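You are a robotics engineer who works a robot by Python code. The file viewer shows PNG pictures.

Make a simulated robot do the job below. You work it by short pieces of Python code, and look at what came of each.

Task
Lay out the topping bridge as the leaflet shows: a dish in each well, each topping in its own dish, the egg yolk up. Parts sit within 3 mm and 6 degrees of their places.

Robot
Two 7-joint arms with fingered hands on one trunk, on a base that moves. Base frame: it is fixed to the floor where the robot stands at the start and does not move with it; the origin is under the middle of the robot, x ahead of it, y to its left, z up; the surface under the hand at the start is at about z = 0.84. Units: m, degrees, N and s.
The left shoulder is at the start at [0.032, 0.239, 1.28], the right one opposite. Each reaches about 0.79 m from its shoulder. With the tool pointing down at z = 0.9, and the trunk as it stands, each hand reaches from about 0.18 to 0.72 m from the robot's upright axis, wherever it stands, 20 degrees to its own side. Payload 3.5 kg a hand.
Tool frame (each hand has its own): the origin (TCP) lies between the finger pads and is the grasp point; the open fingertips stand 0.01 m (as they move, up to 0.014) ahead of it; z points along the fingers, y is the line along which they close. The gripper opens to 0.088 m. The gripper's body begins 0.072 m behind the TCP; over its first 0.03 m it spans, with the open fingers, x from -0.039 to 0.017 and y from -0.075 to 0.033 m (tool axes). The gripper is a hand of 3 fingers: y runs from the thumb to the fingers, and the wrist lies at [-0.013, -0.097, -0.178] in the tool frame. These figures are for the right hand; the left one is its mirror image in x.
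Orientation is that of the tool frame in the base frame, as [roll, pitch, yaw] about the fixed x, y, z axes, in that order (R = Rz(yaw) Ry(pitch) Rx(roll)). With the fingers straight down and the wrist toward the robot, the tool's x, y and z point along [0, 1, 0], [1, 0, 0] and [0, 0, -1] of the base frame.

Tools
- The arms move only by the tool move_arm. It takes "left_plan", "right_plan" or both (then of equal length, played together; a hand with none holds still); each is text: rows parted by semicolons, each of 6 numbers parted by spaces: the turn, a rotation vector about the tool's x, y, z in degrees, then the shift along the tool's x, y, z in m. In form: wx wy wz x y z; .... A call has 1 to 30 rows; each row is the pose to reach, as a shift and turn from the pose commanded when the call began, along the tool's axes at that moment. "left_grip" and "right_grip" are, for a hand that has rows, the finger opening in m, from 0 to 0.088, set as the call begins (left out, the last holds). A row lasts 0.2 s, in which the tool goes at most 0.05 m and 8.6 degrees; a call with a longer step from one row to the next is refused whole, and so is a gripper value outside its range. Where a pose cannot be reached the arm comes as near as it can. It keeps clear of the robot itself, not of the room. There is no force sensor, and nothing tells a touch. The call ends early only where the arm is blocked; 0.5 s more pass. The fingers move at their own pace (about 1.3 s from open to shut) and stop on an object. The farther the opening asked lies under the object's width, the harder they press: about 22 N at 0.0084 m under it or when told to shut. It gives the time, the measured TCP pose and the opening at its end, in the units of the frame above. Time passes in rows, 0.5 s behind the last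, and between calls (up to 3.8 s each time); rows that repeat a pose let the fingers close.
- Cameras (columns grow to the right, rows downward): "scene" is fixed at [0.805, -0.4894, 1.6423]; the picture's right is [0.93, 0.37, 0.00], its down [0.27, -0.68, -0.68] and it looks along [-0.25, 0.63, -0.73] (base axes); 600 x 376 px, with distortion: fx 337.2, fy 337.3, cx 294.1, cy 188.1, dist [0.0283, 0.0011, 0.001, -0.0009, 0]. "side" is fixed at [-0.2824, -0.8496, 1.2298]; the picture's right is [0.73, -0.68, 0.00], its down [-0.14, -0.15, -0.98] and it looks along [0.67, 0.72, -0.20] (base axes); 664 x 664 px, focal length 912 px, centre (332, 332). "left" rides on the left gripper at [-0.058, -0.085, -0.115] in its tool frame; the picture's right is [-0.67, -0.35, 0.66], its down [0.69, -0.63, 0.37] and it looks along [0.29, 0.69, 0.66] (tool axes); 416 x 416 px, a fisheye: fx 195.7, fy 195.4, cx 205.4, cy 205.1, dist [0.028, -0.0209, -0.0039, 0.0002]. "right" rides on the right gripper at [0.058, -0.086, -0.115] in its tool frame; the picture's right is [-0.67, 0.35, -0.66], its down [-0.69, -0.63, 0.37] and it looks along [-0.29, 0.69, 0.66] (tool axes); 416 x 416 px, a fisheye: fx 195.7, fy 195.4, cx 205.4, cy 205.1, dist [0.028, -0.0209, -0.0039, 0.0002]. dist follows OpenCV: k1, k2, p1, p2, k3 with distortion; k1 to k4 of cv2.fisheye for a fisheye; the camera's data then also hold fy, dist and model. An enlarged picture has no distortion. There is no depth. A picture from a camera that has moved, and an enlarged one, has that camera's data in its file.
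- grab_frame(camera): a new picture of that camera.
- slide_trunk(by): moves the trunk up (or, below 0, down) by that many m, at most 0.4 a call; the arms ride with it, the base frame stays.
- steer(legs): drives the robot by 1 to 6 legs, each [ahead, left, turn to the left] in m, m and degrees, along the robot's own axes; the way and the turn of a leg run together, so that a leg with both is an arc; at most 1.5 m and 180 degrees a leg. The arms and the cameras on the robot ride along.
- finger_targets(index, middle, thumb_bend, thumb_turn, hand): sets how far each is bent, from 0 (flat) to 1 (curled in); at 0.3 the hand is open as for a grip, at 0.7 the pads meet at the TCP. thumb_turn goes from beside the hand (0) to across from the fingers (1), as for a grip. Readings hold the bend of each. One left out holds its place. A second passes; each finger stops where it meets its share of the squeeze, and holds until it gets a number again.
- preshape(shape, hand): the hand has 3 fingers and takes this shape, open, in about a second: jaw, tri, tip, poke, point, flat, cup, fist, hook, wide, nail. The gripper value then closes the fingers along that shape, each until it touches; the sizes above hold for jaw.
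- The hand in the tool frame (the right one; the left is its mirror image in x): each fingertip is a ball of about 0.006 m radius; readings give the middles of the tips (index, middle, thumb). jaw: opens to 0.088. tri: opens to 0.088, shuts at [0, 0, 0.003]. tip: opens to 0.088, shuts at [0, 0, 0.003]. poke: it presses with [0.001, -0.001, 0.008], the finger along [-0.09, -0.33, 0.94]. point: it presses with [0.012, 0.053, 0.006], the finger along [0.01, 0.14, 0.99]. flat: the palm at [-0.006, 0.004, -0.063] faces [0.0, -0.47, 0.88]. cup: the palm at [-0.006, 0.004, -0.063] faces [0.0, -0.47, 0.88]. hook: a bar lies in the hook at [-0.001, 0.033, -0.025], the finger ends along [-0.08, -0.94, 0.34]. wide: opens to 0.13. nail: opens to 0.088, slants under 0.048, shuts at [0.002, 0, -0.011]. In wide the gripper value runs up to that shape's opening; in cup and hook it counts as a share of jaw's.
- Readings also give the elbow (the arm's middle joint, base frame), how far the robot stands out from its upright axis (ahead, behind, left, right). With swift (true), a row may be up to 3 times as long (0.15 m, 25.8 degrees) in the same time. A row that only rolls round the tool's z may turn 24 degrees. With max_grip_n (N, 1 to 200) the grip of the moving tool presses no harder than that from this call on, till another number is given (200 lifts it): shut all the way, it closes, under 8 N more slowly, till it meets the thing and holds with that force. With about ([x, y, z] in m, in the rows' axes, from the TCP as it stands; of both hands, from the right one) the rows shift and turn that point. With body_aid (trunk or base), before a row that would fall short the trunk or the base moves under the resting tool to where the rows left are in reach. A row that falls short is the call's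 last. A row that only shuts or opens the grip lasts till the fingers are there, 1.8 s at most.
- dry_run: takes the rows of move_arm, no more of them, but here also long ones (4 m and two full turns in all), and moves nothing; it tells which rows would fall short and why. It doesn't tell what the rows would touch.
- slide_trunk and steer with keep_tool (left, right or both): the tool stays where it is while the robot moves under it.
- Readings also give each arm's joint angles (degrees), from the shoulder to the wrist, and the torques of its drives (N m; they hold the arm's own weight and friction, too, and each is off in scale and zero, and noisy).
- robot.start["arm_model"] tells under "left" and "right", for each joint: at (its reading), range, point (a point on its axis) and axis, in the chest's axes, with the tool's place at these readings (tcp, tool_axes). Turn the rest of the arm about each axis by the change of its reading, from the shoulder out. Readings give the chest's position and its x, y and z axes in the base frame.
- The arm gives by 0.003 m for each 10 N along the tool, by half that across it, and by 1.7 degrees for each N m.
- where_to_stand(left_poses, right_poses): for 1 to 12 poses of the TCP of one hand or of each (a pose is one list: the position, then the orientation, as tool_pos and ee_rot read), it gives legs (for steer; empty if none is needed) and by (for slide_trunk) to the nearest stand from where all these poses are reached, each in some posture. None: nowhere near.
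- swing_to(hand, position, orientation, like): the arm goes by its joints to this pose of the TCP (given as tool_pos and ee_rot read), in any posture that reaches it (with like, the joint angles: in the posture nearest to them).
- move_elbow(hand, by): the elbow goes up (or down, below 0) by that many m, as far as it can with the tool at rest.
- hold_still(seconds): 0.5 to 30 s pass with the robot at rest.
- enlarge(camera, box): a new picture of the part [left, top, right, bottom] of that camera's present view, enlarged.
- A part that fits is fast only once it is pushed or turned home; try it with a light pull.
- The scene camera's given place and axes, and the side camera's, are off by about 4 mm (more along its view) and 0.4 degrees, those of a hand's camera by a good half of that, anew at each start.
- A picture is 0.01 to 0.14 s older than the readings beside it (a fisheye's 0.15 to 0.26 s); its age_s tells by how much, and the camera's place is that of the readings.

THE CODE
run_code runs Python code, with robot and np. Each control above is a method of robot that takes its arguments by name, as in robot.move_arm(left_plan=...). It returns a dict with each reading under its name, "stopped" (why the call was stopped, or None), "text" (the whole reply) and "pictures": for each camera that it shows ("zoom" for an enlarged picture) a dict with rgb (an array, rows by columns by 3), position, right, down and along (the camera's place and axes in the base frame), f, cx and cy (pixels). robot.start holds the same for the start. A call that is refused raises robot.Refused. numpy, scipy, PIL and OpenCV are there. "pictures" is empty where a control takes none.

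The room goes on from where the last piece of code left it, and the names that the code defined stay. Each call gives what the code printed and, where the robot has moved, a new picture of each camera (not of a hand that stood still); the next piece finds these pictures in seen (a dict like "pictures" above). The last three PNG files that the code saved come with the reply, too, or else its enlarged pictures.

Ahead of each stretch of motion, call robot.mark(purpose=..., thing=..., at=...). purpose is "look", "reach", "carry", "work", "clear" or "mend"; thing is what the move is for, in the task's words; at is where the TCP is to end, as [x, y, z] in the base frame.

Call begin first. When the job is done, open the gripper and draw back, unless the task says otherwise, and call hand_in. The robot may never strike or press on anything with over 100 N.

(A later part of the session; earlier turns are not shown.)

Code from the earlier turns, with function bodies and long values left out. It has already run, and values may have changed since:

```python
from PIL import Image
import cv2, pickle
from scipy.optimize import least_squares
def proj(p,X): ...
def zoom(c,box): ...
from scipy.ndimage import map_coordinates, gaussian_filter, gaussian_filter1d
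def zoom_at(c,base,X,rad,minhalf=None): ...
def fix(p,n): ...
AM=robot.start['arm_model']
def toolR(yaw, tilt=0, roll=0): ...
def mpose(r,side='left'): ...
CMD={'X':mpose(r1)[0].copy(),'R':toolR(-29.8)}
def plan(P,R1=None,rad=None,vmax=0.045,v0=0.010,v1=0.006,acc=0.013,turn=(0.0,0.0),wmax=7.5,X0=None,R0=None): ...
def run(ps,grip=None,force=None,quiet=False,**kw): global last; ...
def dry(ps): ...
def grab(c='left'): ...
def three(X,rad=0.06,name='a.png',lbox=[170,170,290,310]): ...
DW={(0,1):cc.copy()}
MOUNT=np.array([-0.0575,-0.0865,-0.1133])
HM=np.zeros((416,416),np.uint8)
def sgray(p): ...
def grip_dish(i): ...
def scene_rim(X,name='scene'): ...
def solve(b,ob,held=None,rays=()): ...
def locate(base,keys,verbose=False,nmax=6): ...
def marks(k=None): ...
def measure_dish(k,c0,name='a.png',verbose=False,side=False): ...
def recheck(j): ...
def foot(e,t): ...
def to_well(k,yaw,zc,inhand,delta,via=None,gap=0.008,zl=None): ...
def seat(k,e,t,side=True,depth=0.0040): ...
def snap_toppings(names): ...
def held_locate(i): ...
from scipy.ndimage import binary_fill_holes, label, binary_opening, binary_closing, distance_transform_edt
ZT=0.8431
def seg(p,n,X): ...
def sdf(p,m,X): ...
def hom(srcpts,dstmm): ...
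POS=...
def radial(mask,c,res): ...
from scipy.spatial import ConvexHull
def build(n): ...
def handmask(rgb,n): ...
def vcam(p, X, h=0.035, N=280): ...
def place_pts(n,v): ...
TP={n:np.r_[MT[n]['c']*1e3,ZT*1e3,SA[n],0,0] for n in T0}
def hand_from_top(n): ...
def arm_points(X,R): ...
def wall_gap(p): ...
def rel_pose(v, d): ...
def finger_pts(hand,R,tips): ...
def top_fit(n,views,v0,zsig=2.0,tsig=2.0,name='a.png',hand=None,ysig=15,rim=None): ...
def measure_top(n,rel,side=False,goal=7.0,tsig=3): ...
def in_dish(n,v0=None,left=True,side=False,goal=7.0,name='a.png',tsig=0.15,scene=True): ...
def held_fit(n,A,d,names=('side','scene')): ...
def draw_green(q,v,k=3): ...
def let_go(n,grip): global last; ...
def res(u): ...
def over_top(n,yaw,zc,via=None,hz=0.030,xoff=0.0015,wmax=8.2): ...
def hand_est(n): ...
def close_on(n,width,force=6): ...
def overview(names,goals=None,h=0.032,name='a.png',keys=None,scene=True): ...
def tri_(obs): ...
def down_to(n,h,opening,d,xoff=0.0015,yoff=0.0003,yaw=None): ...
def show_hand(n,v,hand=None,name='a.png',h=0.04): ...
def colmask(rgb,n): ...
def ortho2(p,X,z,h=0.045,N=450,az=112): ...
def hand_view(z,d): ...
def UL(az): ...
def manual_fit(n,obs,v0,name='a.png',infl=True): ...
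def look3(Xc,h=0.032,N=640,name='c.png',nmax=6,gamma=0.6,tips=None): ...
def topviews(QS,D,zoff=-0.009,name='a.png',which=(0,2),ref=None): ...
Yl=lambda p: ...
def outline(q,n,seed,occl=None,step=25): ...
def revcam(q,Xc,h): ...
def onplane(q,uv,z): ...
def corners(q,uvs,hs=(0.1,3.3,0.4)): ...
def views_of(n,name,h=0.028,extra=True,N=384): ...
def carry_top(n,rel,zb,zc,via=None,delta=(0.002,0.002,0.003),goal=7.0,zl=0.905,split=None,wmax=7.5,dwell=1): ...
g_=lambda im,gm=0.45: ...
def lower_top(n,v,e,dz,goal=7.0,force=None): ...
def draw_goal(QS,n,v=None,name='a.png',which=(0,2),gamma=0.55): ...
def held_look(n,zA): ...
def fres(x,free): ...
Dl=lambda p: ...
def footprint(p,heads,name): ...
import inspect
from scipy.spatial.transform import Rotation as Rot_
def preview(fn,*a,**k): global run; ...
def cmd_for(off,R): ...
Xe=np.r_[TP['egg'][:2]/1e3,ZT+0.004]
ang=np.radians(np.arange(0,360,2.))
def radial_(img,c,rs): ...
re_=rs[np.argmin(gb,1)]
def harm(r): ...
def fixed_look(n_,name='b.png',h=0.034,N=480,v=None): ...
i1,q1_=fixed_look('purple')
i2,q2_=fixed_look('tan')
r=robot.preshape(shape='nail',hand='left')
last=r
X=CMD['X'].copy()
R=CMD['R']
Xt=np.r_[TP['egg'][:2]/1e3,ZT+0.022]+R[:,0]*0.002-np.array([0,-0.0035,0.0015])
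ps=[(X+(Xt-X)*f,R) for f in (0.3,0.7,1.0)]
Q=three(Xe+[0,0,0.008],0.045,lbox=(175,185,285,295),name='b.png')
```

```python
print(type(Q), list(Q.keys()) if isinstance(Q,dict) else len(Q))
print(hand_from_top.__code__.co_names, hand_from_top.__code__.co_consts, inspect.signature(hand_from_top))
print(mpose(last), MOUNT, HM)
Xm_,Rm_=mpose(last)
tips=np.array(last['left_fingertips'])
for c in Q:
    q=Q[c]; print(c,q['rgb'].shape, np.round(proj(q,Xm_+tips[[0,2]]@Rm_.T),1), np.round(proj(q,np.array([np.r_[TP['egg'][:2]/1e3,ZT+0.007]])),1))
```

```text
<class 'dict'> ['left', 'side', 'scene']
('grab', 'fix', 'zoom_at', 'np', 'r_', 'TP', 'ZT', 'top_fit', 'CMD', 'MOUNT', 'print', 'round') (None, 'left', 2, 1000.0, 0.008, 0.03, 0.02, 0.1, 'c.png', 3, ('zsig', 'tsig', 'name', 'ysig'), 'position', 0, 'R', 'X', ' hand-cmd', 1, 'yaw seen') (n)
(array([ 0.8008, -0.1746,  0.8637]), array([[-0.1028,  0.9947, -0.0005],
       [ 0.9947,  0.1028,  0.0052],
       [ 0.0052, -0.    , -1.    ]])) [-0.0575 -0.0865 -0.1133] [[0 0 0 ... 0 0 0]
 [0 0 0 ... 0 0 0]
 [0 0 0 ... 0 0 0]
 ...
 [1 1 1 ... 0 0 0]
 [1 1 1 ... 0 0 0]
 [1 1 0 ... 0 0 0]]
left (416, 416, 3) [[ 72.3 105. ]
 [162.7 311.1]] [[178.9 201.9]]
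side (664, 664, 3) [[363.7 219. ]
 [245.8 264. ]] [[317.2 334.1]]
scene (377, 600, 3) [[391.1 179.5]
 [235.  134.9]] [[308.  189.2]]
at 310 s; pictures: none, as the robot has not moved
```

```python
def egg_views(delta=np.zeros(3),name='b.png',h=0.05,N=700,fresh=True,Xc=None,v=None):
    global EV
    Xm_,Rm_=mpose(last); tips=np.array(last['left_fingertips'])
    Xc=Xe+[0,0,0.008] if Xc is None else Xc
    if fresh:
        P=grab()
        zl=fix(zoom_at('left',P,Xc,h*1.1),'left'); zs=fix(zoom_at('scene',seen['scene'],Xc,h*1.2),'scene')
        EV=[vcam(zl,Xc,h,N),vcam(zs,Xc,h,N)]
    out=[]
    for i,q in enumerate(EV):
        im=(255*(q['rgb']/255.)**0.55).astype(np.uint8).copy()
        T_=Xm_+tips[[0,2]]@Rm_.T+(delta if i==1 else 0)
        for t in T_:
            u_=proj(q,t[None])[0]; rr=q['f']*0.006/np.linalg.norm(t-q['position'])
            cv2.circle(im,(int(u_[0]),int(u_[1])),int(rr),(255,0,255),1)
        cv2.polylines(im,[cv2.convexHull(proj(q,place_pts('egg',TP['egg'] if v is None else v)-(delta if i==0 else 0)).round().astype(np.int32))],True,(0,255,255),1)
        out.append(im)
    Image.fromarray(np.hstack(out)).save(name)
egg_views()
for q in EV: print(q['position'],q['f'])
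print(CMD['X']+CMD['R']@MOUNT, Xm_+Rm_@MOUNT)
```

```text
[ 0.7218 -0.2418  0.9787] 1127.9320899835918
[ 0.8046 -0.4835  1.6379] 5882.730225007032
[ 0.7228 -0.2385  0.9769] [ 0.7207 -0.2413  0.9767]
at 310 s; pictures: b.png
```

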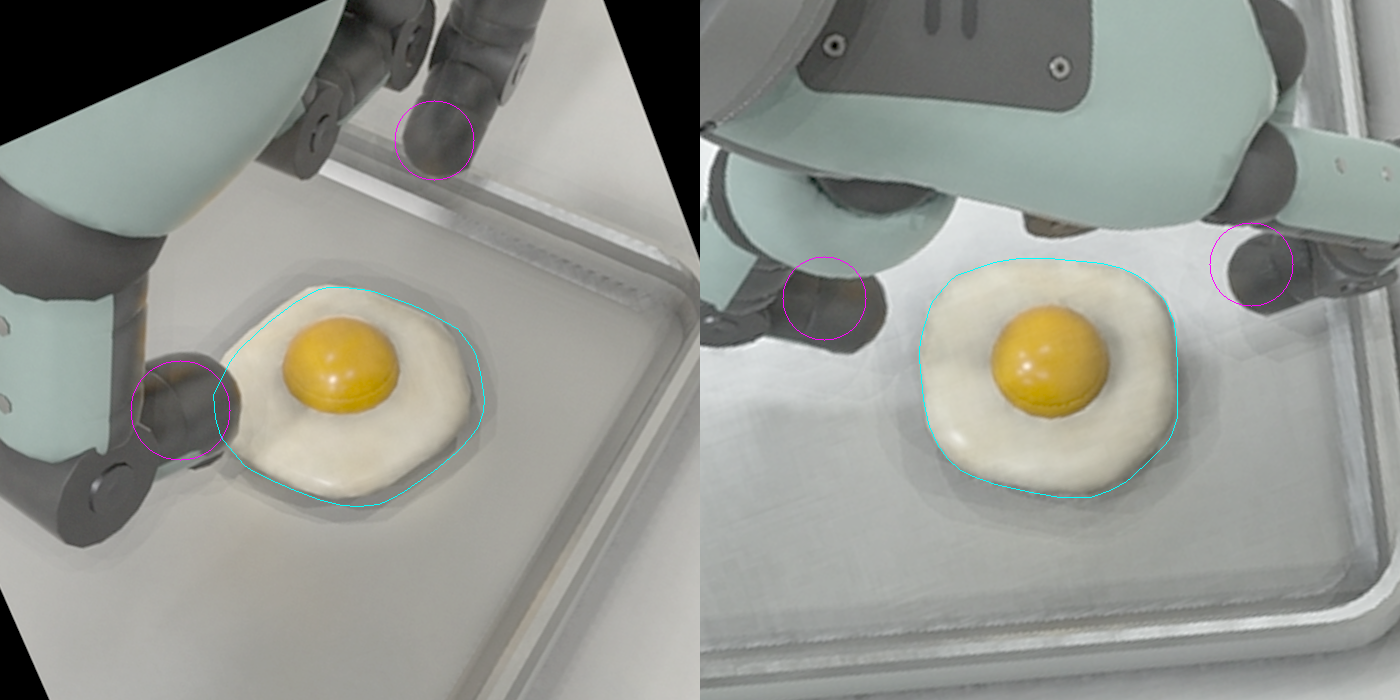

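```python
Yc=np.r_[TP['egg'][:2]/1e3,ZT+0.0082]
def solve_tips(yolk_h,th_h,ix_h,th_s,ix_s):
    Xm_,Rm_=mpose(last); tips=np.array(last['left_fingertips'])[[2,0]]; T0_=Xm_+tips@Rm_.T
    def rs_(x):
        dc=x[:3]*1e-3; T=T0_+dc+x[3:].reshape(2,3)*1e-3
        r=[(proj(EV[0],(Yc-dc)[None])[0]-yolk_h)/2.]
        for t,uh,us in zip(T,(th_h,ix_h),(th_s,ix_s)):
            if uh is not None: r.append((proj(EV[0],(t-dc)[None])[0]-uh)/3.)
            if us is not None: r.append((proj(EV[1],t[None])[0]-us)/3.)
        r.append(x[3:]/1.0); r.append(x[:3]/10)
        return np.concatenate(r)
    s=least_squares(rs_,np.zeros(9)); x=s.x
    T=T0_+x[:3]*1e-3+x[3:].reshape(2,3)*1e-3
    sd_=np.sqrt(np.diag(np.linalg.inv(s.jac.T@s.jac)))
    print('dc',x[:3].round(1),sd_[:3].round(1),'tipdev',x[3:].round(1),'res',s.fun.round(1))
    print('tips rel egg (thumb,index)',((T-np.r_[Yc[:2],ZT])*1e3).round(1))
    return T
print(proj(EV[1],Yc[None]),proj(EV[0],Yc[None]))
T=solve_tips((341,365),(190,403),(438,141),(145,311),(569,273))
```

```text
[[350.     359.6375]] [[350.     366.7656]]
dc [ 1.9 -0.2 -2.1] [0.5 0.5 1. ] tipdev [ 1.  -0.7  0.5  0.6 -0.2 -0.2] res [-0.2 -0.1 -0.1  0.6  0.1 -0.6 -0.3 -0.3 -0.2  0.3  1.  -0.7  0.5  0.6 -0.2 -0.2  0.2 -0.  -0.2]
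tips rel egg (thumb,index) [[-28.7  -0.6  28.9]
 [ 30.7   6.2  26.1]]
at 310 s; pictures: none, as the robot has not moved
```

```python
tips=np.array(last['left_fingertips']); mid_t=tips[[0,2]].mean(0)
mid_now=T.mean(0); dl=mid_now-(CMD['X']+CMD['R']@mid_t); print('real-cmd',dl*1e3)
Rg=toolR(3,2.2)
tgt=np.r_[Yc[:2]+[-0.001,0.0],ZT+0.005]
mid_t2=mid_t+[0,0,-0.0003]
Xg=tgt-dl-Rg@mid_t2; print(CMD['X'],Xg)
X=CMD['X'].copy()
def at_(f,zf): return np.r_[X[:2]+(Xg[:2]-X[:2])*f,X[2]+(Xg[2]-X[2])*zf]
ps=[(at_(0.6,0.25),toolR(4.2,1.3)),(at_(1,0.55),Rg),(at_(1,0.78),Rg),(at_(1,0.92),Rg),(at_(1,1),Rg)]
print(dry(ps))
tq0=np.array(last['left_joint torques'])
run(ps,grip=0.0435)
print(np.round(np.array(last['left_joint torques'])-tq0,1),last['left_fingertips'],last['left_bend'])
egg_views(delta=np.array([0.0026,-0.001,-0.002]),h=0.055)
```

```text
real-cmd [ 0.6758 -3.0212 -1.8159]
[ 0.8028 -0.1723  0.8636] [ 0.8011 -0.175   0.8407]
every row is in reach
t 311.5 rows 5 cmd [ 0.8011 -0.175   0.8407] err mm [-4.  -2.9  1.7] deg [0.09 0.21 0.1 ] w 0.0424 q [49.4, 28.6, -23.6, 46.7, 28.3, -77.2, 86.6] elbow [0.5066, 0.0427, 1.0614]
[-0.8 -1.  -0.5 -1.2  0.   0.  -0.1] [[-0.0015, 0.0272, -0.0113], [0.0088, -0.0036, -0.042], [-0.0009, -0.0293, -0.011]] [0.59, 0.95, 0.38, 1.0]
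at 311 s; pictures: scene, left, side, b.png
```

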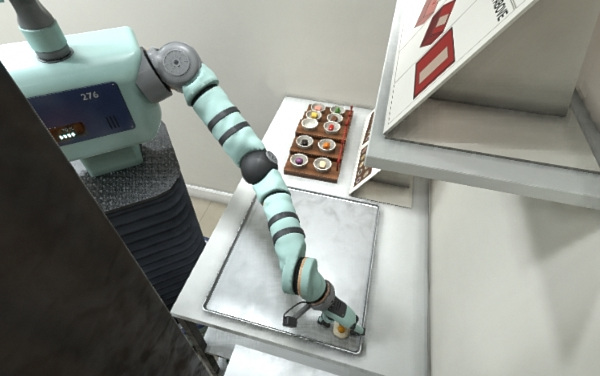

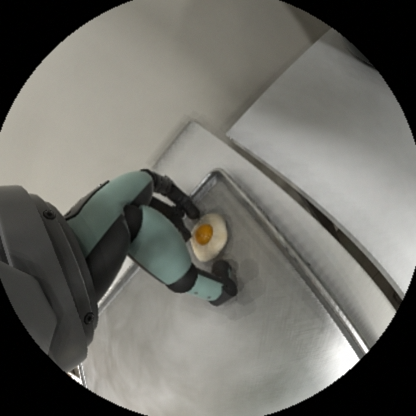

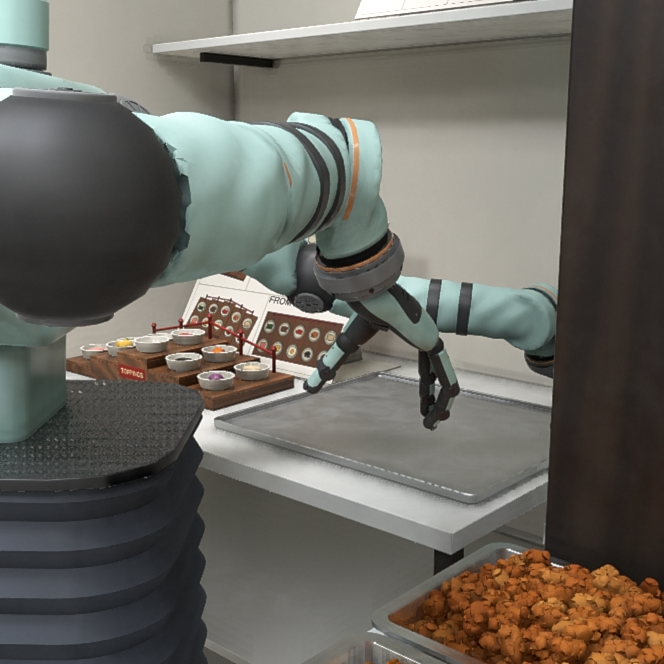

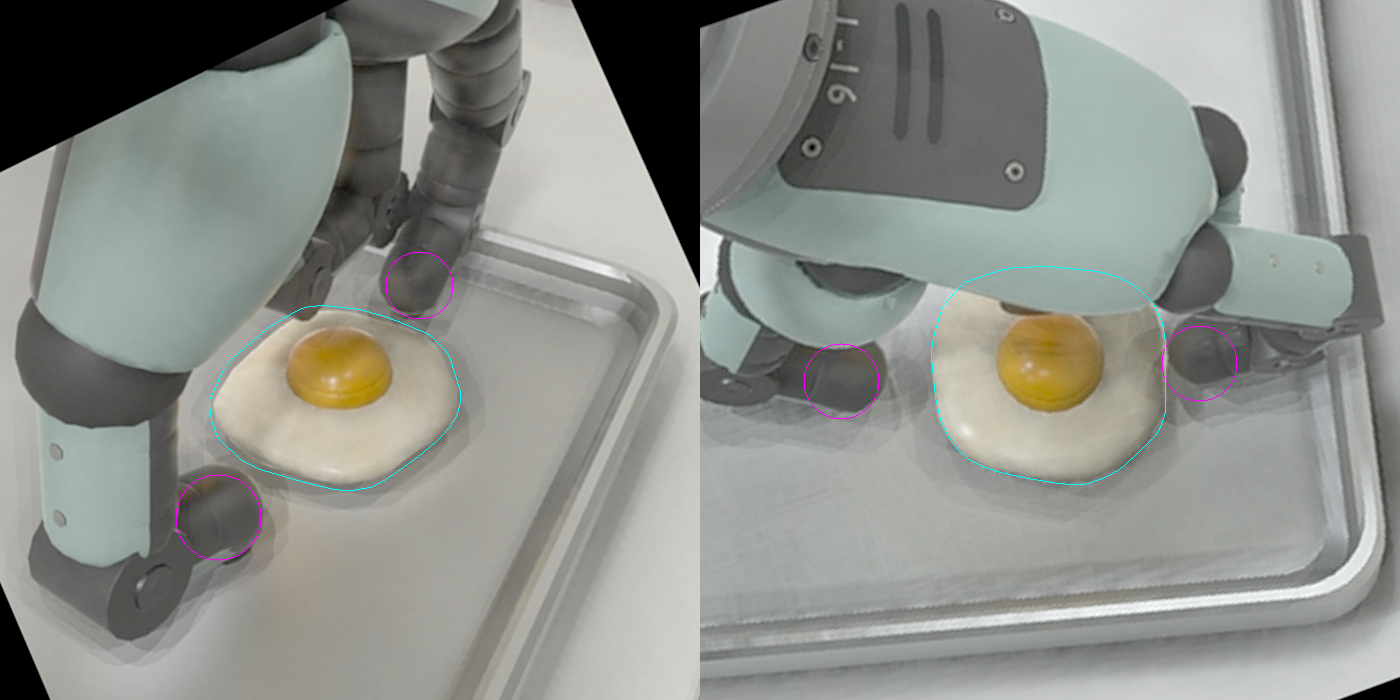

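```python
T=solve_tips((339,367),(220,508),(413,282),(148,374),(506,350))
P=grab(); ims=[]
for t in T:
    z=fix(zoom_at('left',P,t,0.022),'left'); q=vcam(z,t,0.02,600)
    ims.append((255*(q['rgb']/255.)**0.5).astype(np.uint8))
z=fix(zoom_at('scene',seen['scene'],T[1]+[0.008,0,0],0.03),'scene'); q=vcam(z,T[1]+[0.008,0,0],0.025,600); ims.append((255*(q['rgb']/255.)**0.5).astype(np.uint8))
Image.fromarray(np.hstack(ims)).save('a.png')
```

```text
dc [ 3.2  0.1 -2.7] [0.6 0.5 0.8] tipdev [0.5 0.1 0.9 0.3 1.2 0. ] res [ 0.1  0.1 -0.1  0.7  0.3 -0.2  0.4 -0.1 -0.4  0.3  0.5  0.1  0.9  0.3  1.2  0.   0.3  0.  -0.3]
tips rel egg (thumb,index) [[-31.7  -2.4   7.5]
 [ 24.4   1.2   8.9]]
at 311 s; pictures: a.png
```

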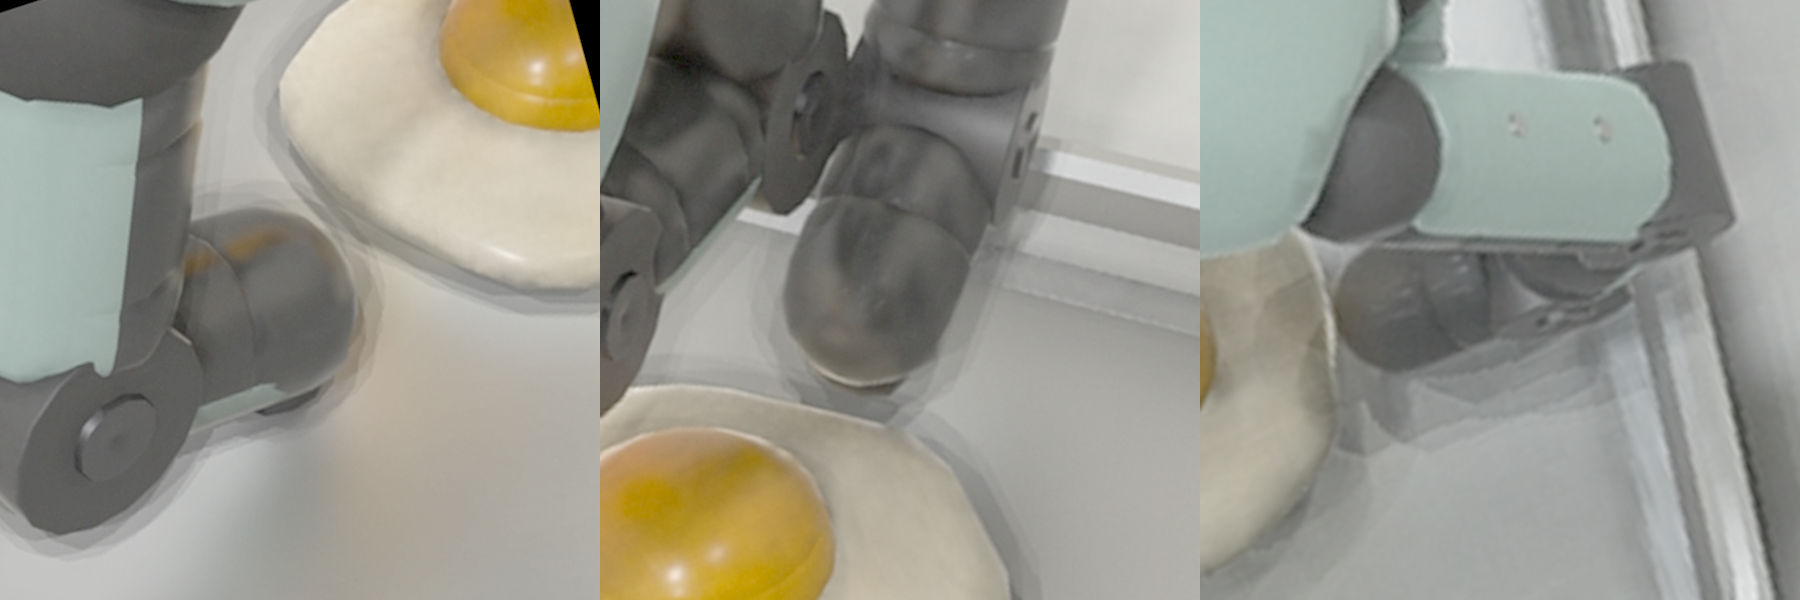

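```python
X=CMD['X'].copy(); R=CMD['R']
X1=X-[0,0,0.0012]
tq0=np.array(last['left_joint torques'])
run([(X1,R)]*4,grip=0.0,force=5)
print(np.round(np.array(last['left_joint torques'])-tq0,1),last['left_fingertips'],last['left_bend'])
egg_views(delta=np.array([0.003,0,-0.002]),h=0.045)
```

```text
t 312.8 rows 4 cmd [ 0.8011 -0.175   0.8395] err mm [-1.5 -1.9  1.6] deg [0.09 0.21 0.1 ] w 0.031 q [49.3, 28.5, -23.7, 46.6, 28.2, -77.0, 86.6] elbow [0.5066, 0.0427, 1.0614]
[-0.7  0.4  0.2  0.7  0.  -0.1  0. ] [[-0.0021, 0.0198, -0.0088], [0.0079, -0.0033, -0.0435], [0.0, -0.0228, -0.0118]] [0.67, 0.97, 0.45, 1.0]
at 313 s; pictures: scene, left, side, b.png
```

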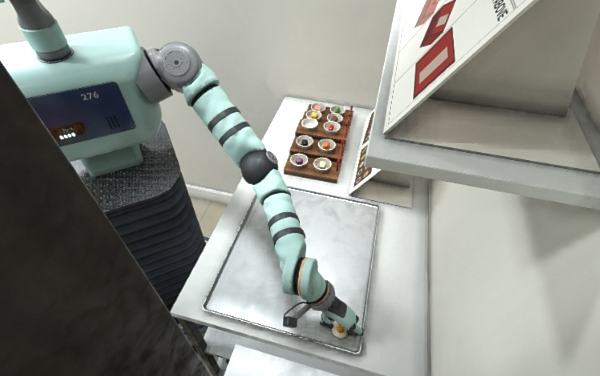

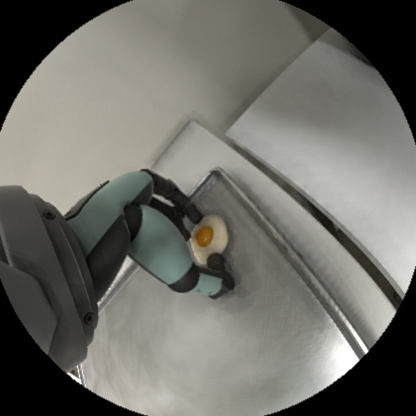

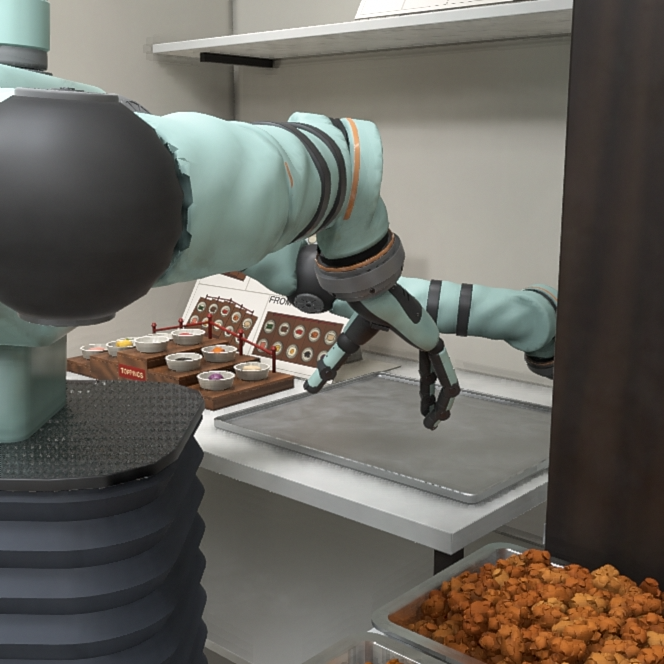

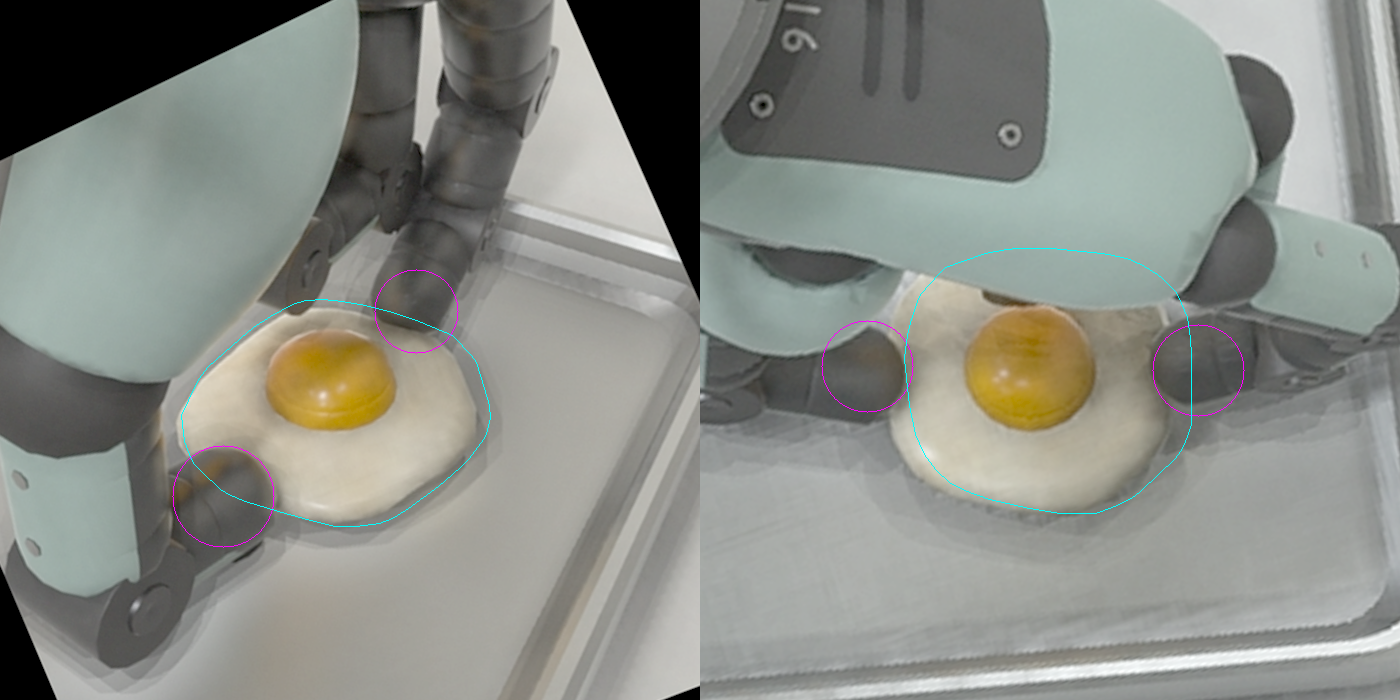

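```python
zA=zoom('left',[175,185,265,295])
X=CMD['X'].copy(); R=CMD['R']
Xd=DW[(2,0)]+[0,0,0.0]
robot.mark(purpose='carry',thing='egg to its dish',at=[float(x) for x in Xd])
run([(X+[0,0,z],R) for z in (0.006,0.014,0.022,0.030)])
print(last['left_fingertips'],last['left_bend'])
zB=zoom('left',[175,185,265,295])
Image.fromarray(np.hstack([cv2.resize((255*(z['rgb']/255.)**0.6).astype(np.uint8),None,fx=1.6,fy=1.6) for z in (zA,zB)])).save('a.png')
egg_views(delta=np.array([0.003,0,-0.002]),h=0.045,Xc=Xe+[0,0,0.035],v=TP['egg']+[-2.4,0,27,0,0,0])
```

```text
t 314.0 rows 4 cmd [ 0.8011 -0.175   0.8695] err mm [-1.  -2.3  0.6] deg [0.09 0.21 0.1 ] w 0.0297 q [49.2, 31.2, -23.7, 53.0, 32.8, -83.8, 88.2] elbow [0.5121, 0.0565, 1.0656]
[[-0.0022, 0.0193, -0.0106], [0.0081, -0.0016, -0.0479], [-0.0007, -0.0224, -0.0111]] [0.67, 1.0, 0.46, 1.0]
at 314 s; pictures: scene, left, side, a.png, b.png
```

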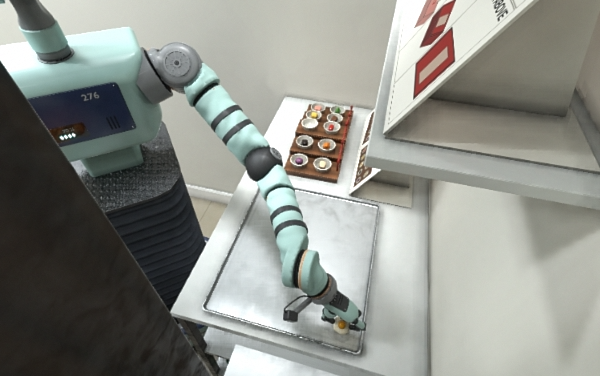

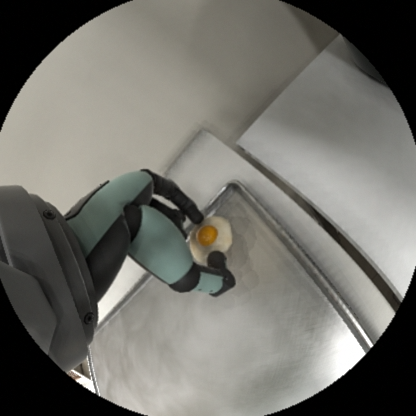

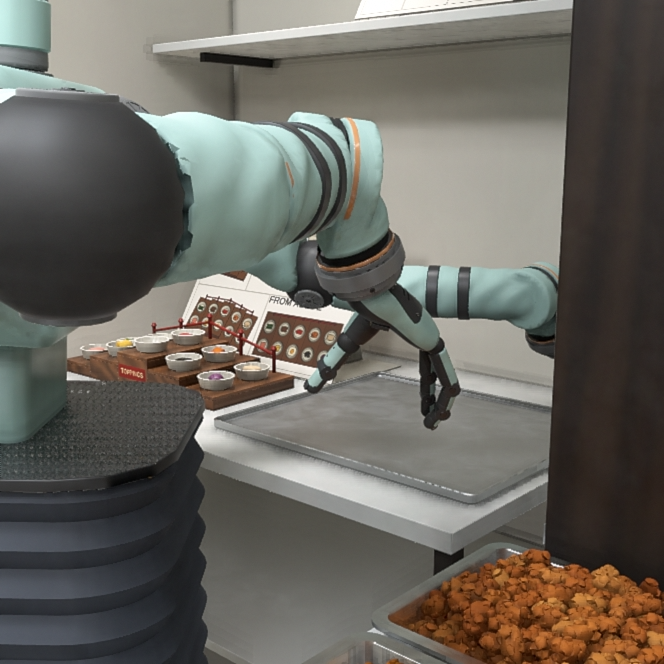

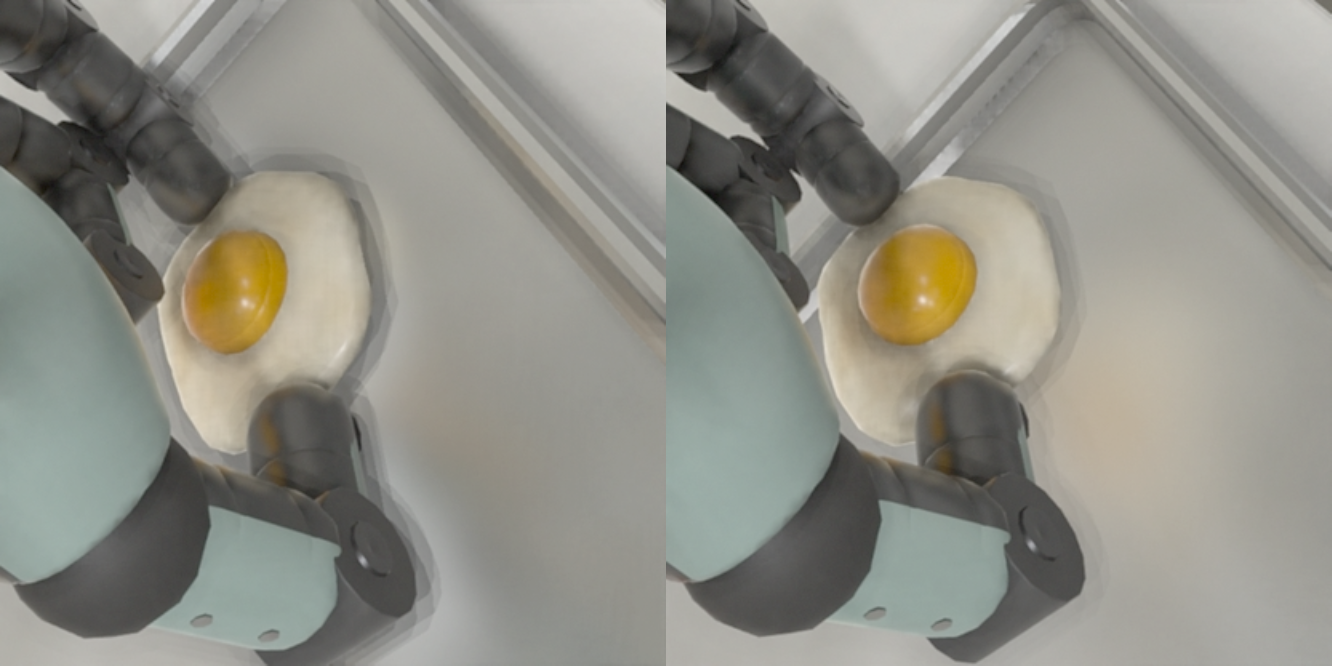

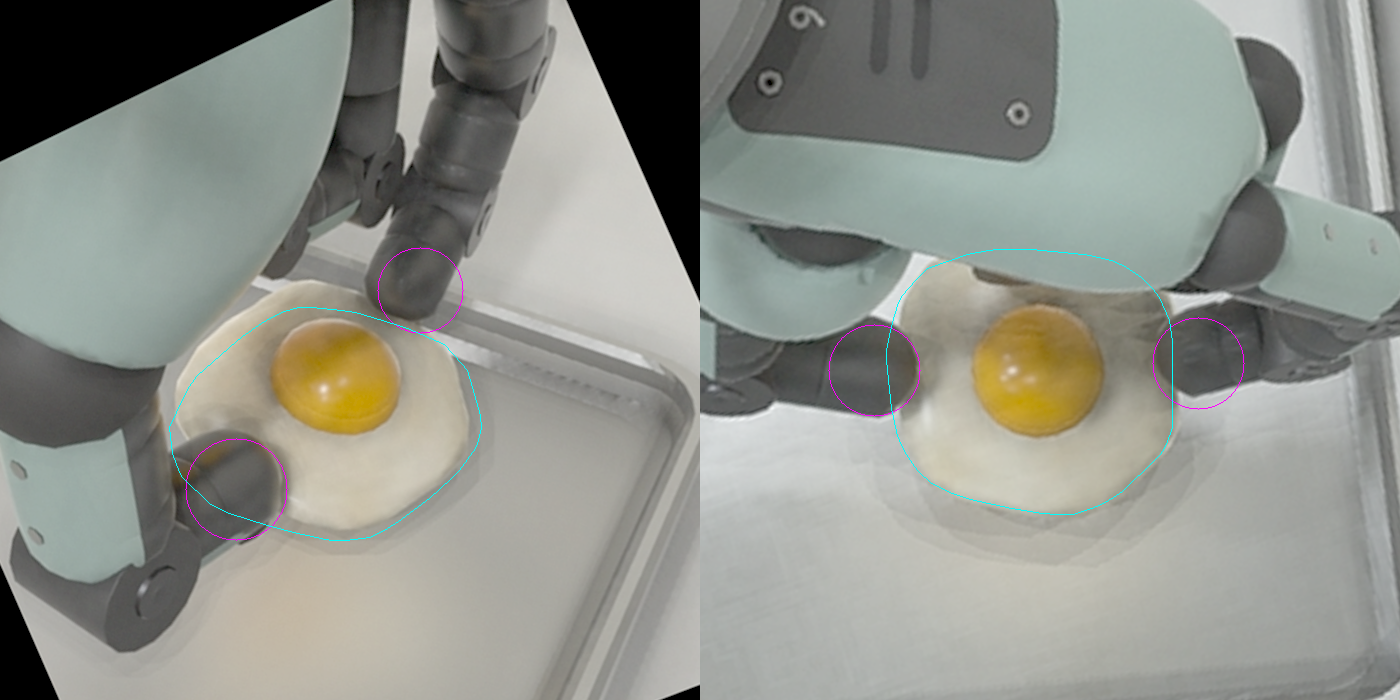

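```python
rr_=gaussian_filter1d(re_,1.5,mode='wrap')/10.   # mm, egg frame: x at az 0 as it lay on the tray
EW=np.vstack([np.c_[(rr_-dr)*np.cos(ang),(rr_-dr)*np.sin(ang),0*ang+z] for dr,z in ((1.6,0.2),(0.4,1.2),(0.1,2.4),(0.7,3.6),(2.2,4.7))])*1e-3
a2,b2=np.meshgrid(np.radians(np.arange(0,360,6)),np.radians(np.arange(-20,91,10)))
EY=np.c_[(8.5*np.cos(a2)*np.cos(b2)).ravel(),(8.5*np.sin(a2)*np.cos(b2)).ravel(),(8.2+4.3*np.sin(b2)).ravel()]*1e-3
def egg_R(x): return (Rot_.from_rotvec(np.radians([x[4],x[5],0]))*Rot_.from_euler('z',x[3],degrees=True)).as_matrix()
def hull_d(uv,pts):
    E=ConvexHull(uv).equations; return (np.asarray(pts,float)@E[:,:2].T+E[:,2]).max(1)
def egg_fit(obs,x0,name='a.png',free=None,shift=None,sig=(20,20,20,30,30,30)):
    # obs: list of (view, white pts, yolk pts); x=[x,y,z mm, yaw, rx, ry]; shift: add to the first view's camera (sd mm)
    def rs_(x):
        R=egg_R(x); r=[]
        for i,(q,w,y) in enumerate(obs):
            o=x[:3]*1e-3-(x[6:9]*1e-3 if (i==0 and shift) else 0)
            s=np.linalg.norm(o-q['position'])/q['f']*1e3
            if len(w): r.append(hull_d(proj(q,o+EW@R.T),w)*s/0.3)
            if len(y): r.append(hull_d(proj(q,o+EY@R.T),y)*s/0.15)
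        r.append((x[:6]-x0[:6])/np.array(sig))
        if shift: r.append((x[6:9]-np.array(shift[0]))/shift[1])
        return np.concatenate(r)
    xx=np.r_[x0[:6],shift[0]] if shift else np.array(x0[:6],float)
    s=least_squares(rs_,xx,diff_step=None,x_scale=1.0,loss='soft_l1'); x=s.x
    sd_=np.sqrt(np.diag(np.linalg.inv(s.jac.T@s.jac)))
    print('egg',x.round(1),'sd',sd_.round(1),'rms',np.sqrt((s.fun**2).mean()).round(2))
    out=[]; R=egg_R(x)
    for i,(q,w,y) in enumerate(obs):
        o=x[:3]*1e-3-(x[6:9]*1e-3 if (i==0 and shift) else 0)
        im=(255*(q['rgb']/255.)**0.7).astype(np.uint8).copy()
        for M_ in (EW,EY): cv2.polylines(im,[cv2.convexHull(proj(q,o+M_@R.T).round().astype(np.int32))],True,(0,200,255),1)
        for p_ in list(w)+list(y): cv2.circle(im,(int(p_[0]),int(p_[1])),2,(255,0,255),-1)
        out.append(im)
    Image.fromarray(np.hstack(out)).save(name)
    return x
def yolk_pts(q):
    im=q['rgb'].astype(float); m=(im[...,0]-im[...,2])/(im[...,0]+1)>0.55
    m&=im[...,0]>40
    lb,k=label(binary_opening(m,iterations=2)); c=np.array(m.shape)/2
    best=max(range(1,k+1),key=lambda j:(lb==j).sum()/(1+(np.hypot(*(np.array(np.nonzero(lb==j)).mean(1)-c))/120)**4))
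    cn=cv2.findContours(binary_fill_holes(lb==best).astype(np.uint8),cv2.RETR_EXTERNAL,cv2.CHAIN_APPROX_NONE)[0][0][:,0]
    return cn[::max(1,len(cn)//24)]
xe=egg_fit([(EV[0],[(178,385),(200,345),(250,305),(315,281),(350,290),(450,355),(467,410),(466,435),(440,472),(395,513),(350,529),(310,520)],yolk_pts(EV[0])),
            (EV[1],[(200,440),(220,478),(280,503),(350,514),(390,508),(440,472),(470,438),(478,410),(230,268),(205,300)],yolk_pts(EV[1]))],
           np.r_[801,-178,871,0,10,0],shift=([3,0,-2.5],1.0))
Xm_,Rm_=mpose(last); print(Xm_,(Xm_+np.array(last['left_fingertips'])@Rm_.T)*1e3)
```

```text
egg [ 801.5 -174.7  864.    -0.    14.4   -1.4   -0.5   -0.4   -5.4] sd [0.2 0.9 2.1 2.7 1.2 1.2 0.6 0.8 2.1] rms 1.83
[ 0.8001 -0.1773  0.8701] [[ 819.1107 -178.4933  881.3632]
 [ 796.4006 -169.4721  917.929 ]
 [ 777.3984 -179.2485  880.4103]]
at 314 s; pictures: a.png
```

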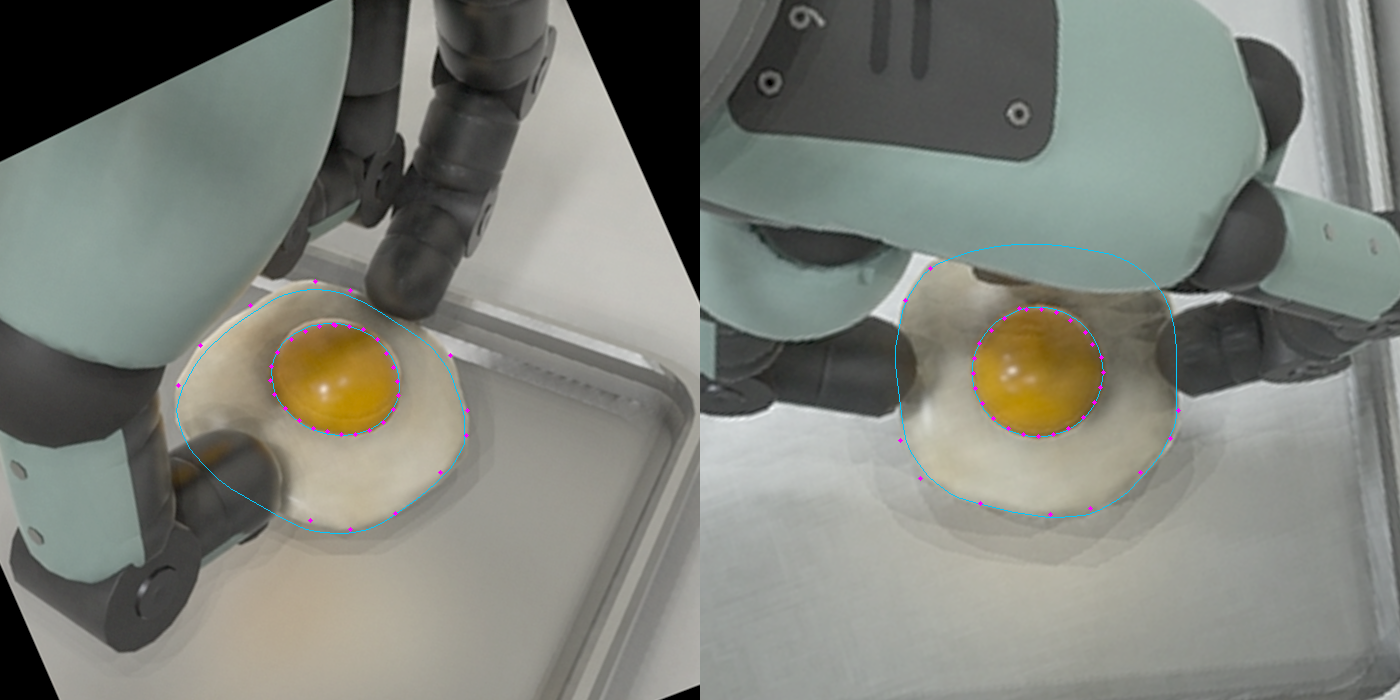

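```python
zC=zoom('left',[175,185,265,295])
g=lambda z:cv2.resize((255*(z['rgb']/255.)**0.6).astype(np.uint8),None,fx=1.6,fy=1.6)
Image.fromarray(np.hstack([g(zB),g(zC),np.clip(128+2*(g(zC).astype(int)-g(zB)),0,255).astype(np.uint8)])).save('a.png')
Xd=DW[(2,0)]
for yw in (-80,):
  for ro in (0,15,-15):
    R_=toolR(yw,2.2,ro); 
    print(yw,ro,np.round(R_[:,0],2),np.round(R_[:,2],2))
    ps2=plan([CMD['X']+[0,0,0.05],np.array([0.60,0.2,0.965]),Xd+[0,0,0.04],Xd+[0,0,-0.003]],R1=R_)
    print(len(ps2),dry(ps2))
```

```text
-80 0 [0.98 0.17 0.  ] [ 0.01 -0.04 -1.  ]
20 every row is in reach
-80 15 [0.95 0.17 0.26] [ 0.26  0.01 -0.97]
20 every row is in reach
-80 -15 [ 0.95  0.17 -0.26] [-0.25 -0.08 -0.97]
20 every row is in reach
at 314 s; pictures: scene, side, a.png
```

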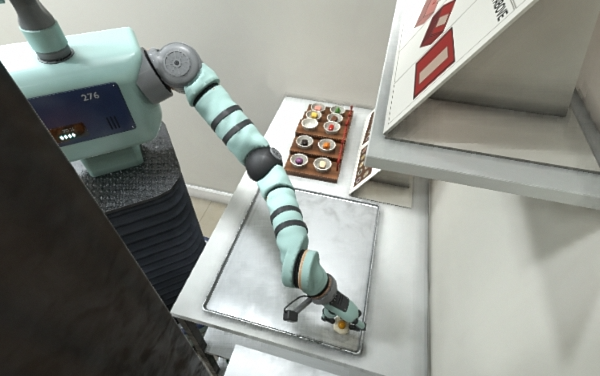

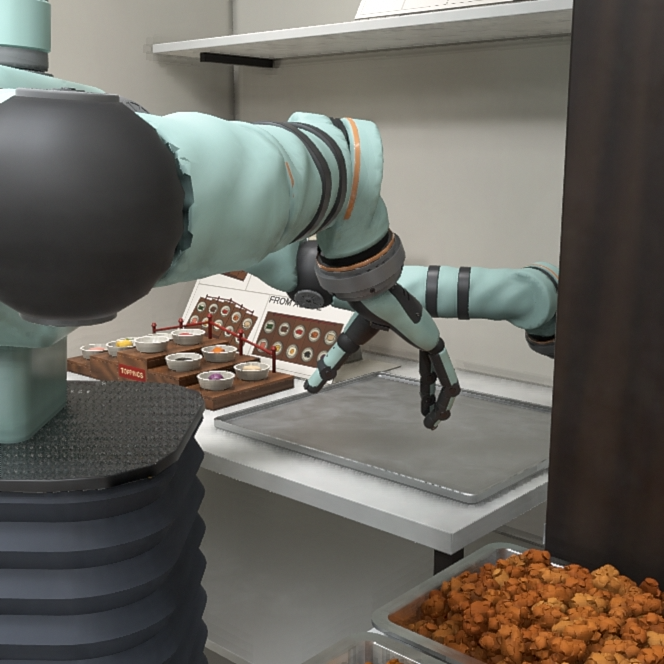

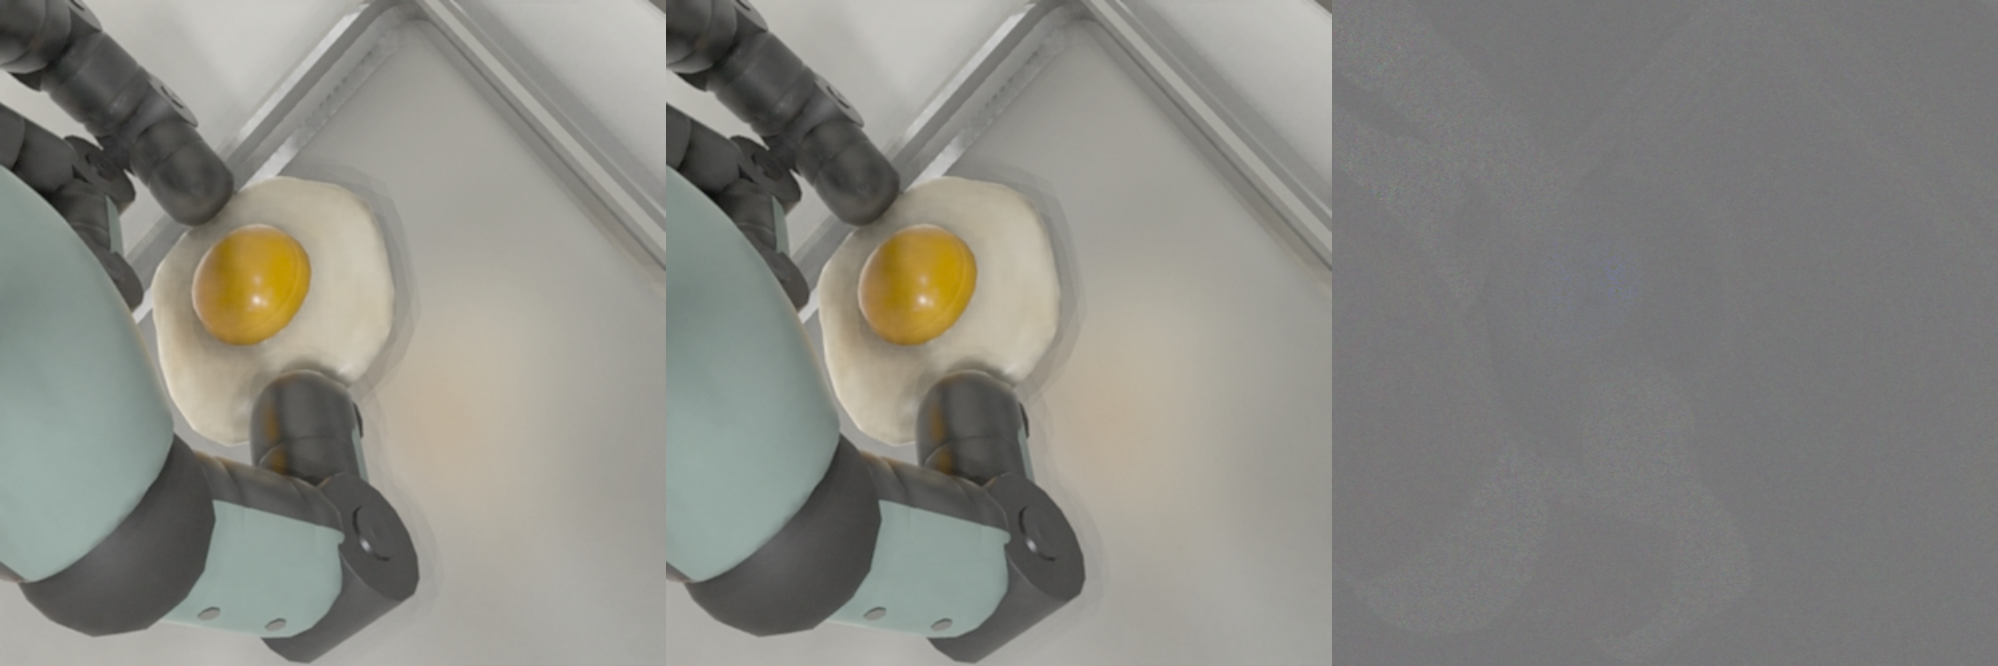

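```python
tips=np.array(last['left_fingertips']); mid_t=tips[[0,2]].mean(0)
Dk=DW[(2,0)]; Rg=toolR(-80,1.5,-15)
Xg=Dk+[0,0,0.016]-Rg@mid_t-np.array([-0.0005,-0.001,0.0])
X=CMD['X'].copy()
PS=plan([X+[-0.02,0.04,0.012],np.array([0.655,0.11,0.888]),np.array([0.55,0.30,0.955]),np.r_[Xg[:2],0.96],Xg],R1=Rg,rad=[0.03,0.08,0.06,0.025],vmax=0.042,v1=0.004,acc=0.011,turn=(0.01,0.04))
for i,(X_,R_) in enumerate(PS): print(i,np.round(X_,3),round(float(np.degrees(np.arctan2(R_[1,1],R_[0,1]))),1))
print(dry(PS))
```

```text
0 [ 0.795 -0.162  0.873] 2.7
1 [ 0.784 -0.14   0.879] 0.9
2 [ 0.767 -0.108  0.882] -2.1
3 [ 0.749 -0.072  0.883] -6.2
4 [ 0.73  -0.036  0.884] -10.9
5 [0.711 0.001 0.885] -16.2
6 [0.693 0.037 0.886] -21.8
7 [0.674 0.073 0.888] -27.8
8 [0.655 0.109 0.893] -33.9
9 [0.636 0.144 0.901] -40.2
10 [0.617 0.179 0.912] -46.4
11 [0.598 0.213 0.924] -52.4
12 [0.579 0.247 0.936] -58.2
13 [0.561 0.282 0.947] -63.6
14 [0.545 0.319 0.954] -68.6
15 [0.531 0.357 0.957] -73.0
16 [0.518 0.395 0.958] -76.6
17 [0.508 0.427 0.959] -79.0
18 [0.503 0.444 0.944] -79.6
19 [0.502 0.445 0.928] -79.6
20 [0.502 0.445 0.92 ] -79.6
every row is in reach
at 314 s; pictures: scene, side
```

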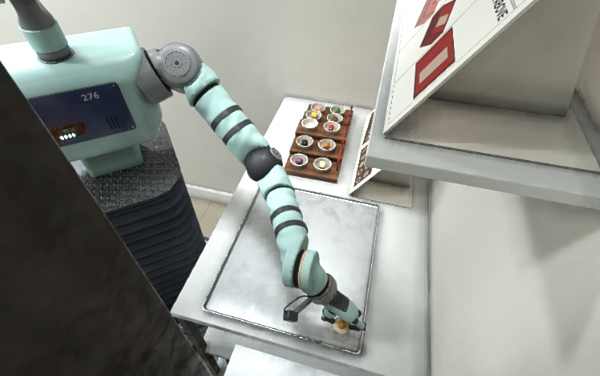

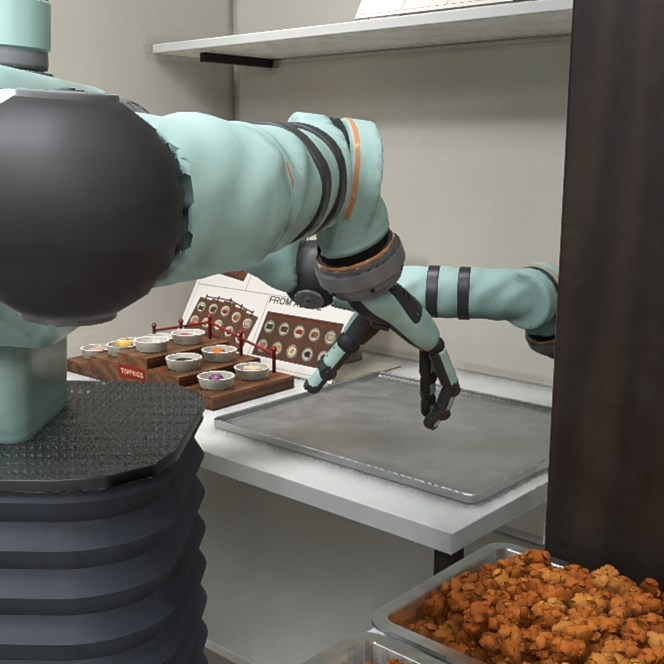

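```python
ps=plan([X+[-0.02,0.04,0.012],PS[8][0]],R1=PS[8][1],rad=[0.03],vmax=0.042,v1=0.015,acc=0.012,turn=(0.01,0.0))
print(len(ps))
robot.mark(purpose='carry',thing='egg to its dish',at=[float(x) for x in Xg])
run(ps)
print(last['left_fingertips'],last['left_bend'])
zC=zoom('left',[175,185,265,295])
Xm_,Rm_=mpose(last); Xc=Xm_+Rm_@mid_t
zs=fix(zoom_at('side',seen['side'],Xc,0.04),'side'); q=vcam(zs,Xc,0.035,666)
Image.fromarray(np.hstack([g(zB),g(zC),(255*(q['rgb']/255.)**0.6).astype(np.uint8)])).save('a.png')
```

```text
10
t 316.4 rows 10 cmd [0.6549 0.109  0.8935] err mm [-1.9 -0.1  1. ] deg [0.23 0.16 0.3 ] w 0.0291 q [-25.5, 67.2, 12.2, 113.0, 72.2, -54.2, 39.7] elbow [0.3985, 0.3971, 1.1261]
[[-0.0026, 0.0192, -0.0102], [0.0081, -0.0016, -0.0479], [-0.001, -0.0213, -0.0123]] [0.69, 1.0, 0.47, 1.0]
at 316 s; pictures: scene, left, side, a.png
```

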